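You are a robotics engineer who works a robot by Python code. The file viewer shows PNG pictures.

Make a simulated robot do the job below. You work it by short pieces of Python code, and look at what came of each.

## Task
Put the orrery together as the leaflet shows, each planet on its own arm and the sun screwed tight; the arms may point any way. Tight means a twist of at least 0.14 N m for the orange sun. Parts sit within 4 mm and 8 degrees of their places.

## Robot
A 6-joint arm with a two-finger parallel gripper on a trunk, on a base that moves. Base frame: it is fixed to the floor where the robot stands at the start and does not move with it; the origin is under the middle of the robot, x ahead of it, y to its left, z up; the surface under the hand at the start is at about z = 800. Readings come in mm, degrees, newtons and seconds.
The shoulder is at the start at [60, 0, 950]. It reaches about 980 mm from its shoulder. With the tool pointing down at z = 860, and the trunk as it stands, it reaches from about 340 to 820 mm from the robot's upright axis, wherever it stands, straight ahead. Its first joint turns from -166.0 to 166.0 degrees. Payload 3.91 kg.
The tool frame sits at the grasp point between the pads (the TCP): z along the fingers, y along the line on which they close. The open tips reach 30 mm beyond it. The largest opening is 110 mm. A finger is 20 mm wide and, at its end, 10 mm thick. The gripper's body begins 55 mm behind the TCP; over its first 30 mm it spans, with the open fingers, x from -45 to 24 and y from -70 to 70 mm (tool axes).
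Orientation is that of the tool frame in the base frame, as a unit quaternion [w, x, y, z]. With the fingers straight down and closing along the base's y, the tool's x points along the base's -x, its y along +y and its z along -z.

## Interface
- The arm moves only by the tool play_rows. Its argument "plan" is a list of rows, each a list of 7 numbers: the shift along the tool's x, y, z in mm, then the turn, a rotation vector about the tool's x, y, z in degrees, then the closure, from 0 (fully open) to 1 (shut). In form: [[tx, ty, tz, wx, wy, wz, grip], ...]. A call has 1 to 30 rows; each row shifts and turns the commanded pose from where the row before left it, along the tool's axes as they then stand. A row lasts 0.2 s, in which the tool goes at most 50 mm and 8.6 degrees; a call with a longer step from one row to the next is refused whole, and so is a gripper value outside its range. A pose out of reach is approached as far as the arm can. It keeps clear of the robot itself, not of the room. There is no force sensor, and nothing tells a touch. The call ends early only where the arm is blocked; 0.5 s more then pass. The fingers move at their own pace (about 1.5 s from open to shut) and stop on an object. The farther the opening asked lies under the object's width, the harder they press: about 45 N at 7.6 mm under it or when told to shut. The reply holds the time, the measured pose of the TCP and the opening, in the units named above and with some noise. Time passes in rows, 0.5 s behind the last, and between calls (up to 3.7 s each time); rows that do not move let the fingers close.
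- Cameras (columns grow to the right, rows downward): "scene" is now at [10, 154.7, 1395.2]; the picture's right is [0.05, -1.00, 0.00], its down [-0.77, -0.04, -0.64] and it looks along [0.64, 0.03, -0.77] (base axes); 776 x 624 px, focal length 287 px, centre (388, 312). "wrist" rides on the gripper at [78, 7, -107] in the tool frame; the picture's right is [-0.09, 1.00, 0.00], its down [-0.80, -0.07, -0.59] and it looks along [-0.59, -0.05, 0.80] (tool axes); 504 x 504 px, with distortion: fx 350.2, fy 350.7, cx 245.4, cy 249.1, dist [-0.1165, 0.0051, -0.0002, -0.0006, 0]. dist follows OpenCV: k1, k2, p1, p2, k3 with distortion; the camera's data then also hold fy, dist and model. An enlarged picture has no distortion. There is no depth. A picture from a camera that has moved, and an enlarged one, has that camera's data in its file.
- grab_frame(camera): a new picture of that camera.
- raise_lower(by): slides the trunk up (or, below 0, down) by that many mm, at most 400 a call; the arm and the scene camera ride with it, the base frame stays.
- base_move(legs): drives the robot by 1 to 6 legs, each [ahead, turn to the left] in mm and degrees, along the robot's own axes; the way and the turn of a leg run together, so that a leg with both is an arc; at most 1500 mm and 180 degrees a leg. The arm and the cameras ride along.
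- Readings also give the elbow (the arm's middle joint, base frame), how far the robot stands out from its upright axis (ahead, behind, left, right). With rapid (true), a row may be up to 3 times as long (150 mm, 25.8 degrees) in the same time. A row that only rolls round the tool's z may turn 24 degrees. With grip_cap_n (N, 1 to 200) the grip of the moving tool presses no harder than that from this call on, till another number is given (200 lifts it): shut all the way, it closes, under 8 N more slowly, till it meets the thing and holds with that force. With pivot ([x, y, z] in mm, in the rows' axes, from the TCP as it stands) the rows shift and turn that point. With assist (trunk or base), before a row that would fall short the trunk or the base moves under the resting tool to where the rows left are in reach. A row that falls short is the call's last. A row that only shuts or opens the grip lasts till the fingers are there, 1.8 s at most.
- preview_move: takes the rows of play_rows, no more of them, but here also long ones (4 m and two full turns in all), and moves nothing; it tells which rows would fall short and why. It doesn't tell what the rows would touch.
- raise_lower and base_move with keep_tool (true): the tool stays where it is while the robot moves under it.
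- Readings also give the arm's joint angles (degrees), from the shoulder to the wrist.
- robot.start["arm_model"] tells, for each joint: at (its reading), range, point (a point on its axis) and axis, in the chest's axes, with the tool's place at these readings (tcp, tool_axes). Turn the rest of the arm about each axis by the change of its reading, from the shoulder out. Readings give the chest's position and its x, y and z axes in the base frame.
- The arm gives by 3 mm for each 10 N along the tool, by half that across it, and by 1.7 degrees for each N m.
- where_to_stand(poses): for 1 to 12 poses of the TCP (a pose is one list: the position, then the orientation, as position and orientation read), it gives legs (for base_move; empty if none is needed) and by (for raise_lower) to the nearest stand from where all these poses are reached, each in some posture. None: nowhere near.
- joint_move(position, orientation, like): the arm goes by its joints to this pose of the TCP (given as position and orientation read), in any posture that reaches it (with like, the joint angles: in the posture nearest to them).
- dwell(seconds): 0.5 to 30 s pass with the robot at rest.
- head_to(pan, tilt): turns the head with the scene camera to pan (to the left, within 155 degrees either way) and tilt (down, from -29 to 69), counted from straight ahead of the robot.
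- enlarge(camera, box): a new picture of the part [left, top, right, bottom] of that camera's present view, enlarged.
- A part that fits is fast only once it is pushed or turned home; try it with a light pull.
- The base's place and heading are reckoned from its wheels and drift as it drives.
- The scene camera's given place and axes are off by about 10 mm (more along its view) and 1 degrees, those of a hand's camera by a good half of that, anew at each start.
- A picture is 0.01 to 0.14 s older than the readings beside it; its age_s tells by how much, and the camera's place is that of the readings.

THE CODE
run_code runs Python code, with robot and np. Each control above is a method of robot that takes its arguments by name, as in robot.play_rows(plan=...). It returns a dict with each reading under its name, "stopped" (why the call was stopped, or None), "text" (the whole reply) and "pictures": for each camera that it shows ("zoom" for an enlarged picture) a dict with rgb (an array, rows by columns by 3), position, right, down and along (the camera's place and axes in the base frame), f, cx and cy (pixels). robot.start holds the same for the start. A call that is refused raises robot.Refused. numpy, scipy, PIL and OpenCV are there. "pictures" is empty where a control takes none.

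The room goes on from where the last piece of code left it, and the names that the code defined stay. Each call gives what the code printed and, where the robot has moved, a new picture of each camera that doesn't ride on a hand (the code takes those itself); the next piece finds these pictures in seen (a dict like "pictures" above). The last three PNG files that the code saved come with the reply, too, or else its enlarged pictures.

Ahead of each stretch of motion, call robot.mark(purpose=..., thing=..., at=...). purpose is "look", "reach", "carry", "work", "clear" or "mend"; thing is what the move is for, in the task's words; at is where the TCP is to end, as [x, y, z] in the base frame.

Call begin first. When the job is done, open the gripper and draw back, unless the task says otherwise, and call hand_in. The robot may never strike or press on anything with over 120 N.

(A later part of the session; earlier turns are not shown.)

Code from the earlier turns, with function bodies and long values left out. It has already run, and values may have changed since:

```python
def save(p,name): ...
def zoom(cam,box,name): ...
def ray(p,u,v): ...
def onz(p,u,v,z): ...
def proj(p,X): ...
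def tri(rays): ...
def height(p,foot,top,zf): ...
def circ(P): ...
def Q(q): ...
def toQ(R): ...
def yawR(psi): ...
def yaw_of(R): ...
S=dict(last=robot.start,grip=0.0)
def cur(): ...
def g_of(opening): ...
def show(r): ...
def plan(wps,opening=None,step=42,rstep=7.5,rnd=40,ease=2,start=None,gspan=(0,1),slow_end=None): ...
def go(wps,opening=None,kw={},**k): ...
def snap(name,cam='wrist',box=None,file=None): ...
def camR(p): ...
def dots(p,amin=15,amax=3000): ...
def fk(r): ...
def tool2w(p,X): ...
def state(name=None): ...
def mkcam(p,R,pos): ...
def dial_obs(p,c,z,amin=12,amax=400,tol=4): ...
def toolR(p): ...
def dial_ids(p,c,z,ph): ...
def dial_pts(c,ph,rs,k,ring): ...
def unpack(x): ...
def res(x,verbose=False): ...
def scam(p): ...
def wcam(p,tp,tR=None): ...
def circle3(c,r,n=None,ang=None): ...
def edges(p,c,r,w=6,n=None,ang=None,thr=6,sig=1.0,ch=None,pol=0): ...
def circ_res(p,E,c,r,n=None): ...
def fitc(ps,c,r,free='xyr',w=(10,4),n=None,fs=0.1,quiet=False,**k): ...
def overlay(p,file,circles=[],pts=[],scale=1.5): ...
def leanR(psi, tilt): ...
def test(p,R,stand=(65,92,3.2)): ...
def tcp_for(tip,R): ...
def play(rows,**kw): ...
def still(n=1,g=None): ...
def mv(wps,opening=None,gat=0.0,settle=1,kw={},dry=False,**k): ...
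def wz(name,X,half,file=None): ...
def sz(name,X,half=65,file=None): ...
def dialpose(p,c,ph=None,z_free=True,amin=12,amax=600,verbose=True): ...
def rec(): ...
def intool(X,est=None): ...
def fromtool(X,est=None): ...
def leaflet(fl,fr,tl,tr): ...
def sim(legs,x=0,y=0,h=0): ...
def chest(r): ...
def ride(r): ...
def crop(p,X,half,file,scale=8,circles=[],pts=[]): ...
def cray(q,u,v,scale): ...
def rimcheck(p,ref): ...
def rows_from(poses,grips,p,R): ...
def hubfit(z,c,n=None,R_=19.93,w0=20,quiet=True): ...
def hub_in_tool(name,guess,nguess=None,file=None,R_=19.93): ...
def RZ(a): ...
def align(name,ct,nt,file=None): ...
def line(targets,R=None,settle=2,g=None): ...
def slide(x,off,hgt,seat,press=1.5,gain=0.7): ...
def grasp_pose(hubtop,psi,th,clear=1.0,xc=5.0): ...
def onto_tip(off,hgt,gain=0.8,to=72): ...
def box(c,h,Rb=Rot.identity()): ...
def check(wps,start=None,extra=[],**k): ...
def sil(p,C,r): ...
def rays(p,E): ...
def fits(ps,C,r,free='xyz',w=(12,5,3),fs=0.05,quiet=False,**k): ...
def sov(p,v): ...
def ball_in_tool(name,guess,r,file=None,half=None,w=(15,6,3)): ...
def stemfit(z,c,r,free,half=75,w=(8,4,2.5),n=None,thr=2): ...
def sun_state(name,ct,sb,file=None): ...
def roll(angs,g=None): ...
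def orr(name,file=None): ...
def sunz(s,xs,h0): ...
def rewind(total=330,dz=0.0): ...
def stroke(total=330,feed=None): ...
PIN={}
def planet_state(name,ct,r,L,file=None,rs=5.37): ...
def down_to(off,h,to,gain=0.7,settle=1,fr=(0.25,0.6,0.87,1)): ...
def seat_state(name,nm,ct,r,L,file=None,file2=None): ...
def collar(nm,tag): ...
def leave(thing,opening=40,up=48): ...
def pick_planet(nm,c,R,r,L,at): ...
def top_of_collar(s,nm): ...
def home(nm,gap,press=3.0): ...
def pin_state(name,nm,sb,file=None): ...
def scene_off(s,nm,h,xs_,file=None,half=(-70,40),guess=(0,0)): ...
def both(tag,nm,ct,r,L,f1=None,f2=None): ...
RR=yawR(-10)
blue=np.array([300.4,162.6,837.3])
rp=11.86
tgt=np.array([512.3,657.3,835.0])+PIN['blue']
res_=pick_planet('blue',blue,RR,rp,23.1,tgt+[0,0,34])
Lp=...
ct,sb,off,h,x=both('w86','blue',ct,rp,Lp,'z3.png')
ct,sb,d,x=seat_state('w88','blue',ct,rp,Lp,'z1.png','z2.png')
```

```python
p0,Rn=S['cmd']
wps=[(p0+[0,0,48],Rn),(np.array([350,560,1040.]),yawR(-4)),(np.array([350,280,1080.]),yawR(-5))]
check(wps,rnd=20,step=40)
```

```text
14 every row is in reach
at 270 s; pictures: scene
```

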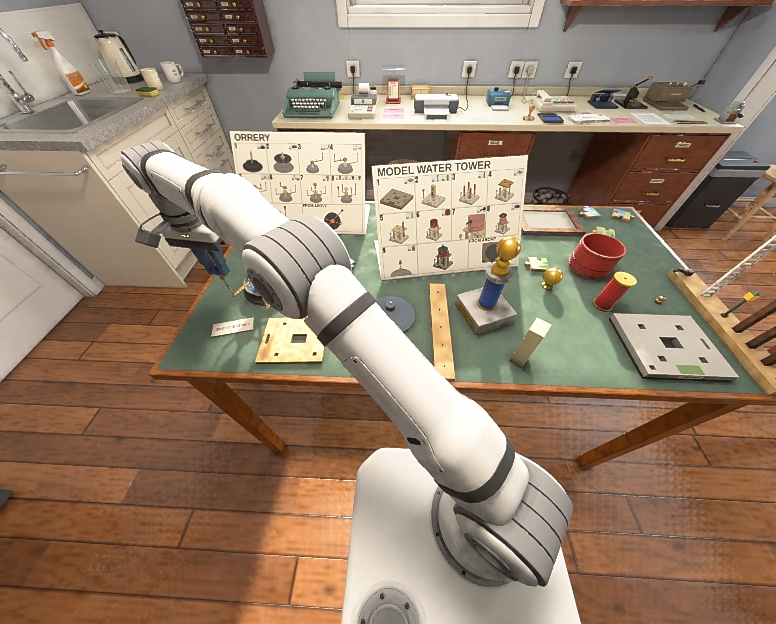

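```python
leave('blue planet',40)
r=robot.grab_frame(camera='wrist')
from PIL import Image
Image.fromarray(r['pictures']['wrist']['rgb']).resize((1008,1008),Image.LANCZOS).save('z1.png')
```

```text
t 271.1 pos [413.4, 696.2, 1018.9] yaw -2.98 zaxis [0.   0.11] open 39.6 j [-52.9, 53.6, 0.0, 31.6, 0.1, 94.6, 59.4] stopped None
 cmd [ 414.99  692.11 1021.6 ] | rd [-1.59  4.09 -2.7 ] fk [-0.47  3.78 -1.64] cam [-0.76  2.42 -0.32] | rot err [0.21 0.08 0.02]
at 271 s; pictures: scene, z1.png
```

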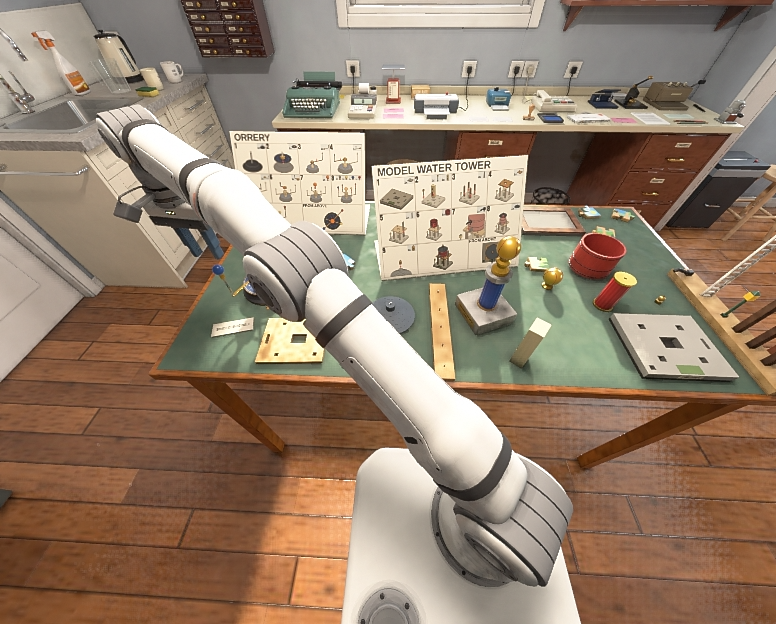

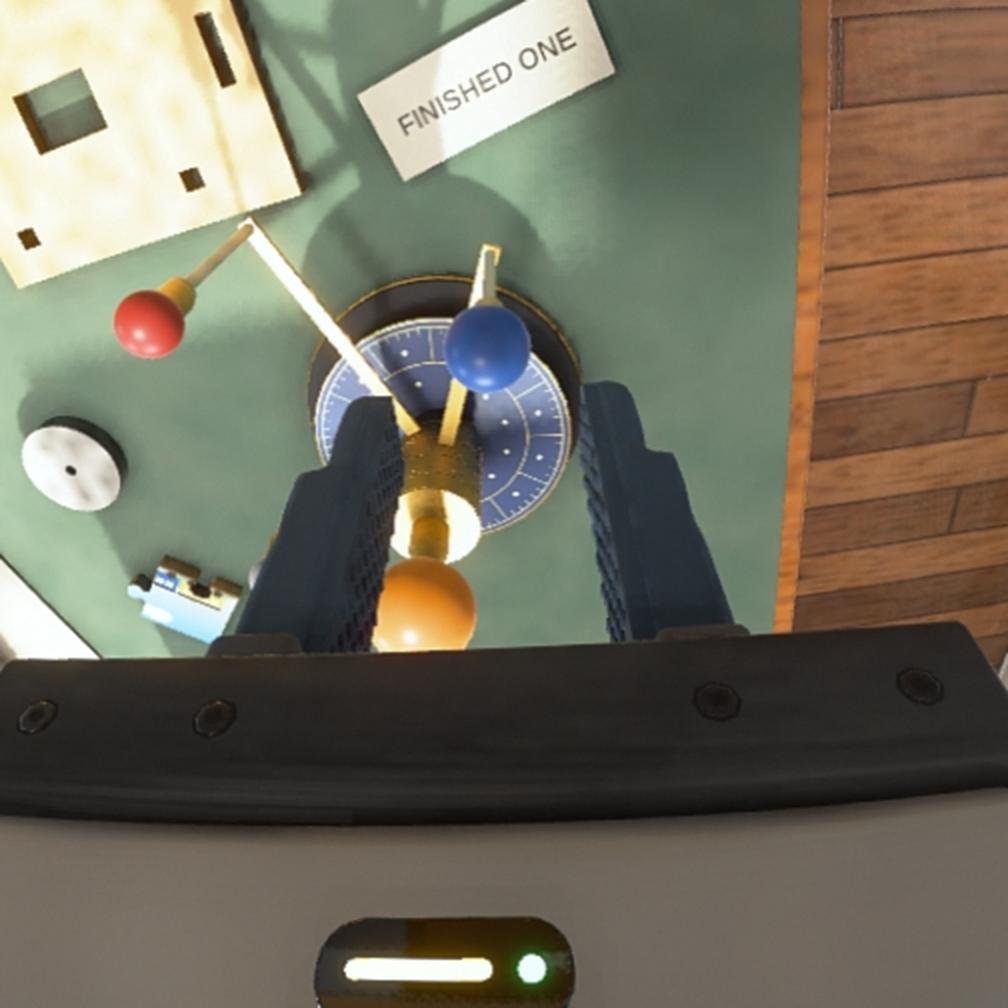

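```python
wps=[(np.array([350,560,1045.]),yawR(-4)),(np.array([350,270,1080.]),yawR(-5))]
if check(wps,rnd=60,step=46):
    robot.mark(purpose='clear',thing='orrery',at=[350.,270.,1080.])
    mv(wps,opening=110,gat=0.2,rnd=60,step=46)
    s,xs=orr('final','z3.png'); sunz(s,xs,69.5)
    print(xs)
```

```text
12 every row is in reach
t 273.8 pos [346.7, 273.4, 1078.2] yaw -5.04 zaxis [-0.01 -0.11] open 109.5 j [-24.1, -5.1, 0.0, 111.6, 0.0, 73.5, 32.6] stopped None
 cmd [ 350.01  270.02 1080.02] | rd [-3.31  3.38 -1.82] fk [-2.83  3.85 -2.66] cam [-2.84  3.6  -1.52] | rot err [0.09 0.15 0.03]
  dial [509.45 654.56 834.95] tilt [-0.02 -0.01] ph 11.32 n 16 med 0.05
  fit [509.45 654.56 904.83   7.92] n 34 med 0.114 inl 0.41
  scene: socket height by ball 69.50, by rim 69.88, dial phase 11.32
[509.45 654.56 834.95  -0.02  -0.01  11.32]
at 274 s; pictures: scene, z3.png
```

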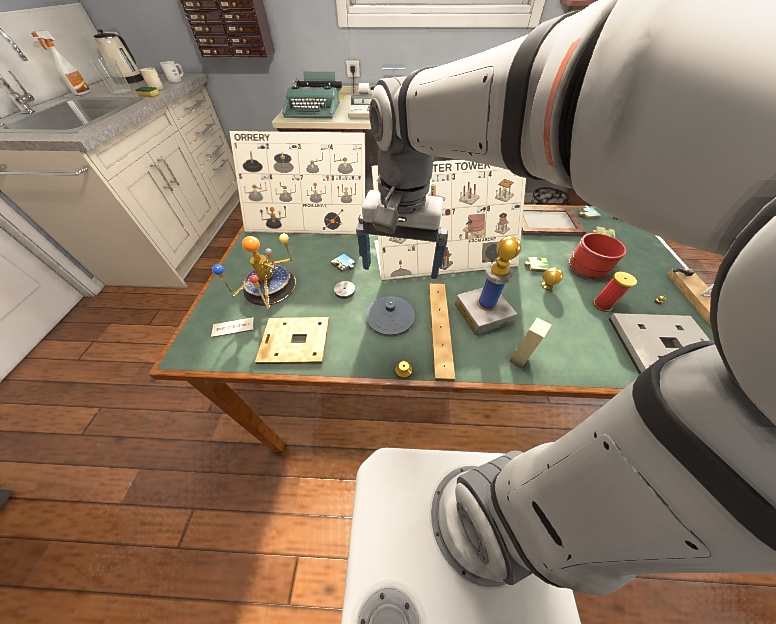

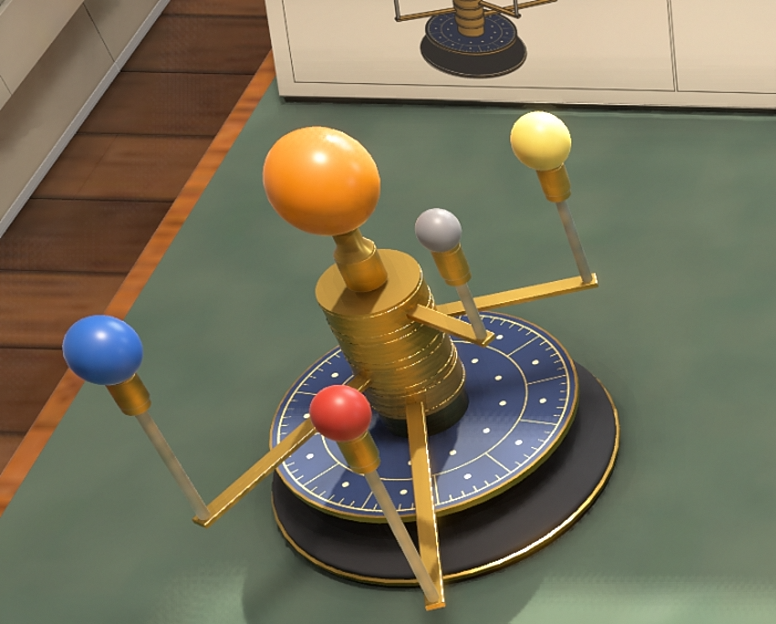

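```python
z=robot.enlarge(camera='scene',box=[225,125,375,240])['pictures']['zoom']['rgb']
Image.fromarray(z).resize((int(z.shape[1]*1.6),int(z.shape[0]*1.6)),Image.LANCZOS).save('z1.png')
z=robot.enlarge(camera='scene',box=[240,200,365,238])['pictures']['zoom']['rgb']
Image.fromarray(z).resize((int(z.shape[1]*1.8),int(z.shape[0]*1.8)),Image.LANCZOS).save('z2.png')
a=robot.start['pictures']['scene']['rgb']; b=robot.grab_frame(camera='scene')['pictures']['scene']['rgb']
Image.fromarray(np.hstack([a,b])).save('z3.png')
```

```text
at 274 s; pictures: z1.png, z2.png, z3.png
```

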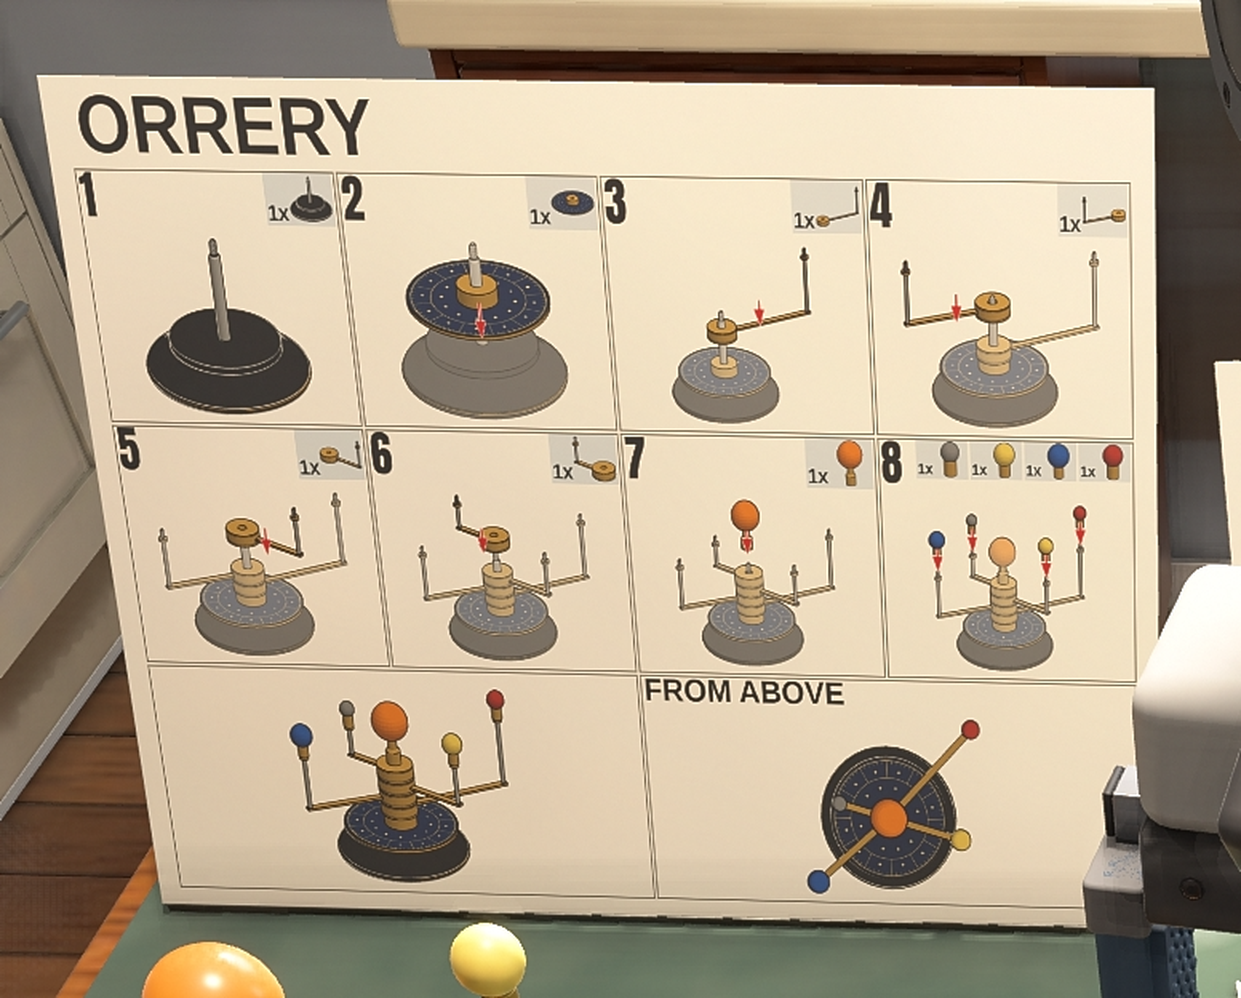

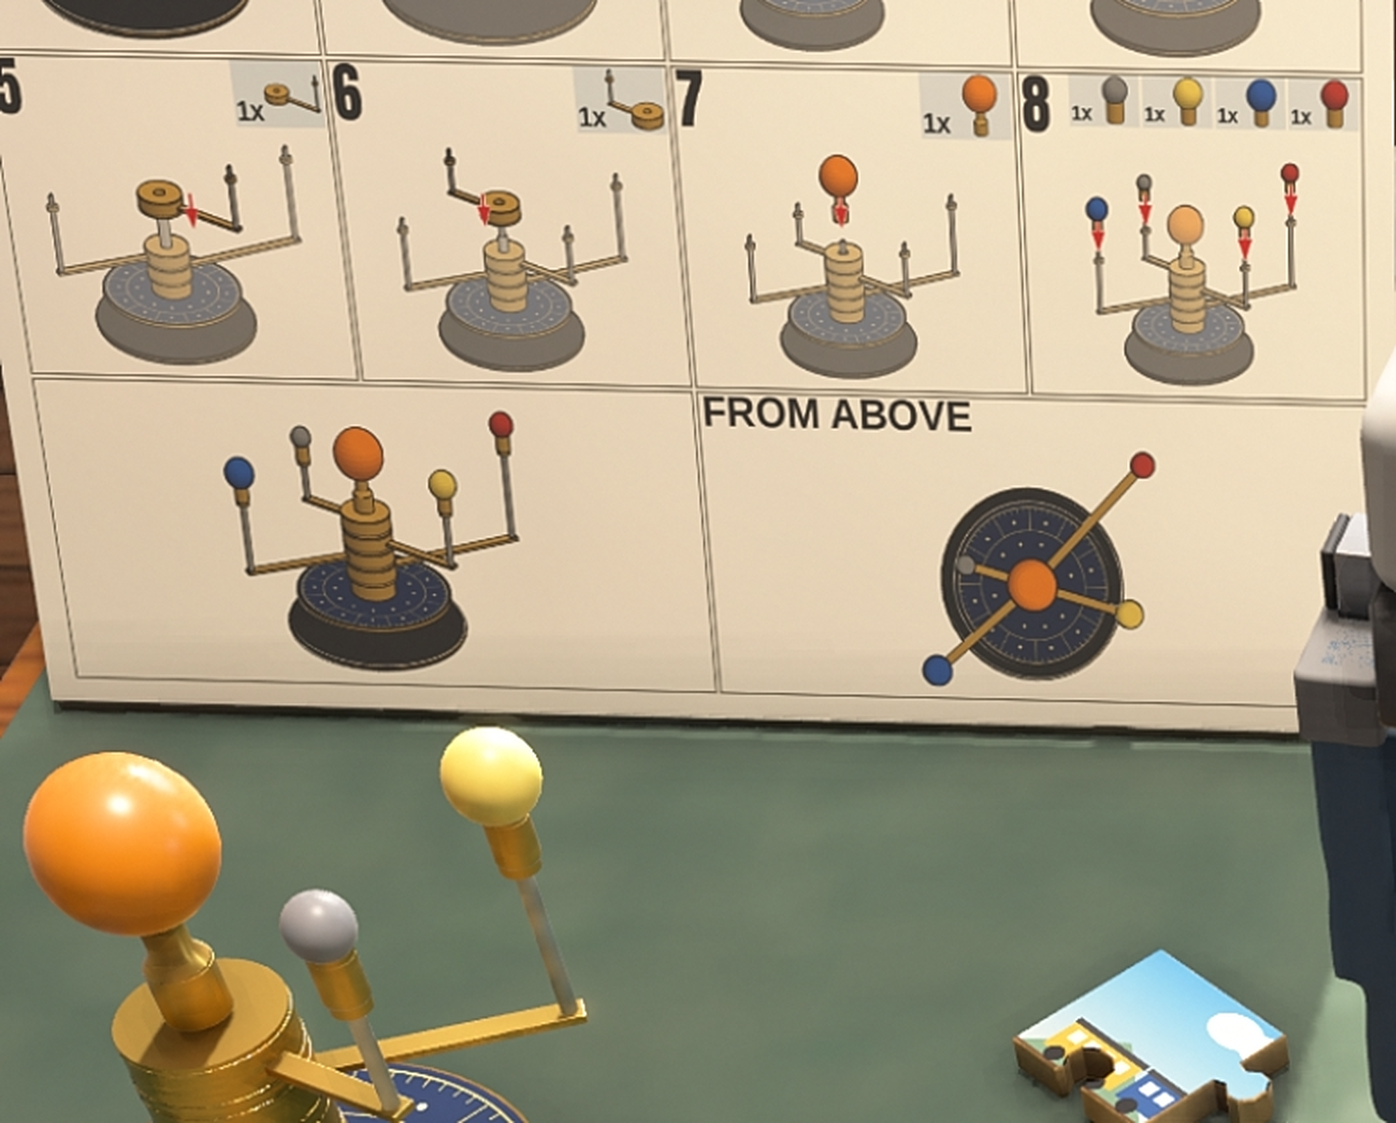

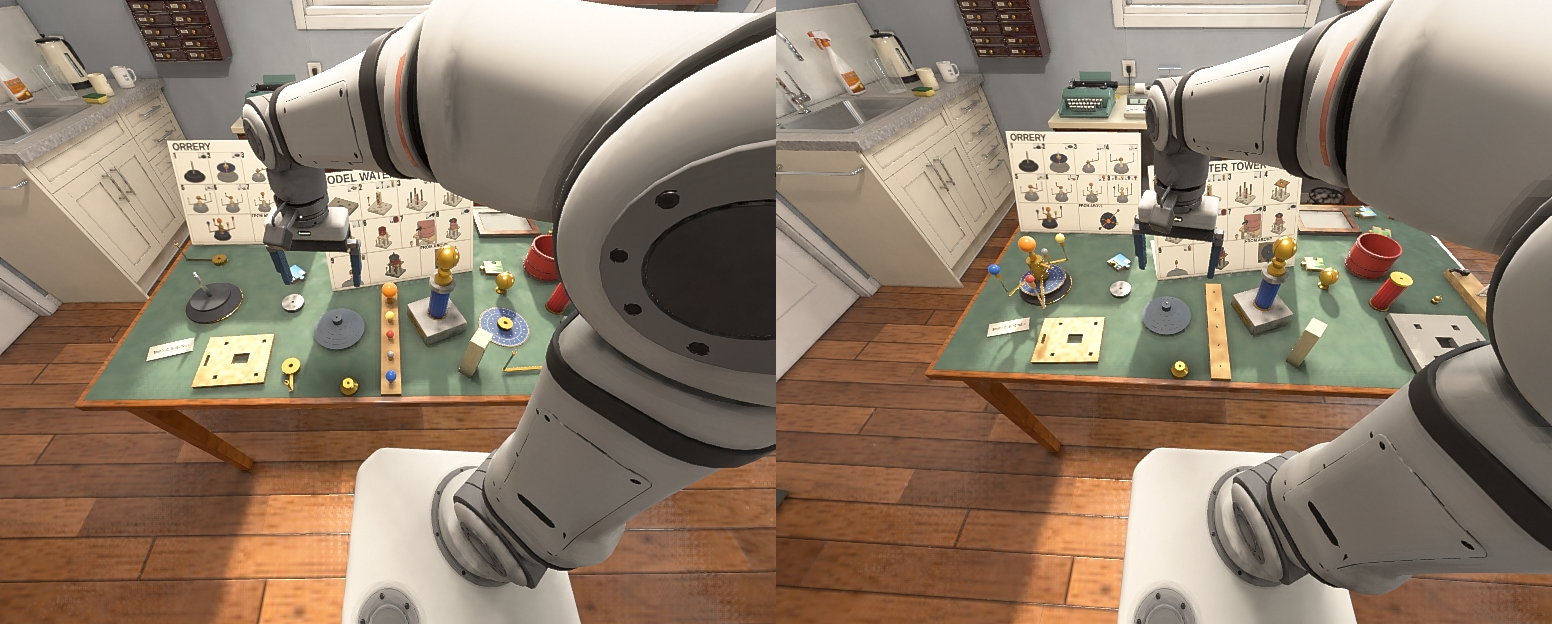

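```python
ims=[]
for c in [(220,273),(254,282),(267,257),(285,243),(255,254),(262,275)]:
    z=robot.enlarge(camera='scene',box=[c[0]-14,c[1]-14,c[0]+14,c[1]+14])['pictures']['zoom']['rgb']
    ims.append(np.array(Image.fromarray(z).resize((460,460),Image.LANCZOS)))
Image.fromarray(np.vstack([np.hstack(ims[:3]),np.hstack(ims[3:])])).save('z1.png')
```

```text
at 274 s; pictures: z1.png
```

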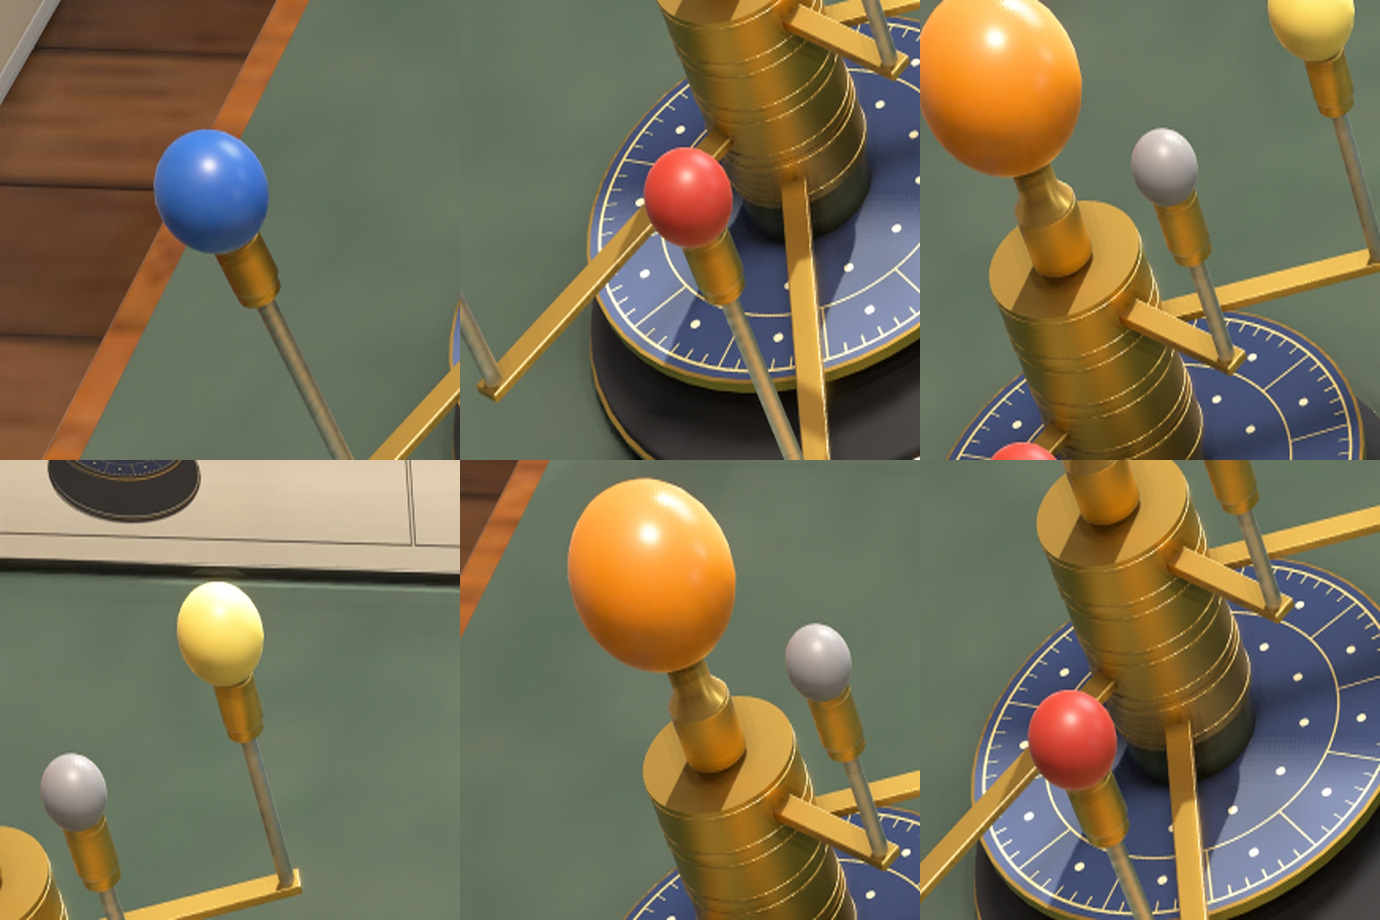

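Request:
hand_in()

```text
Handed in.
```

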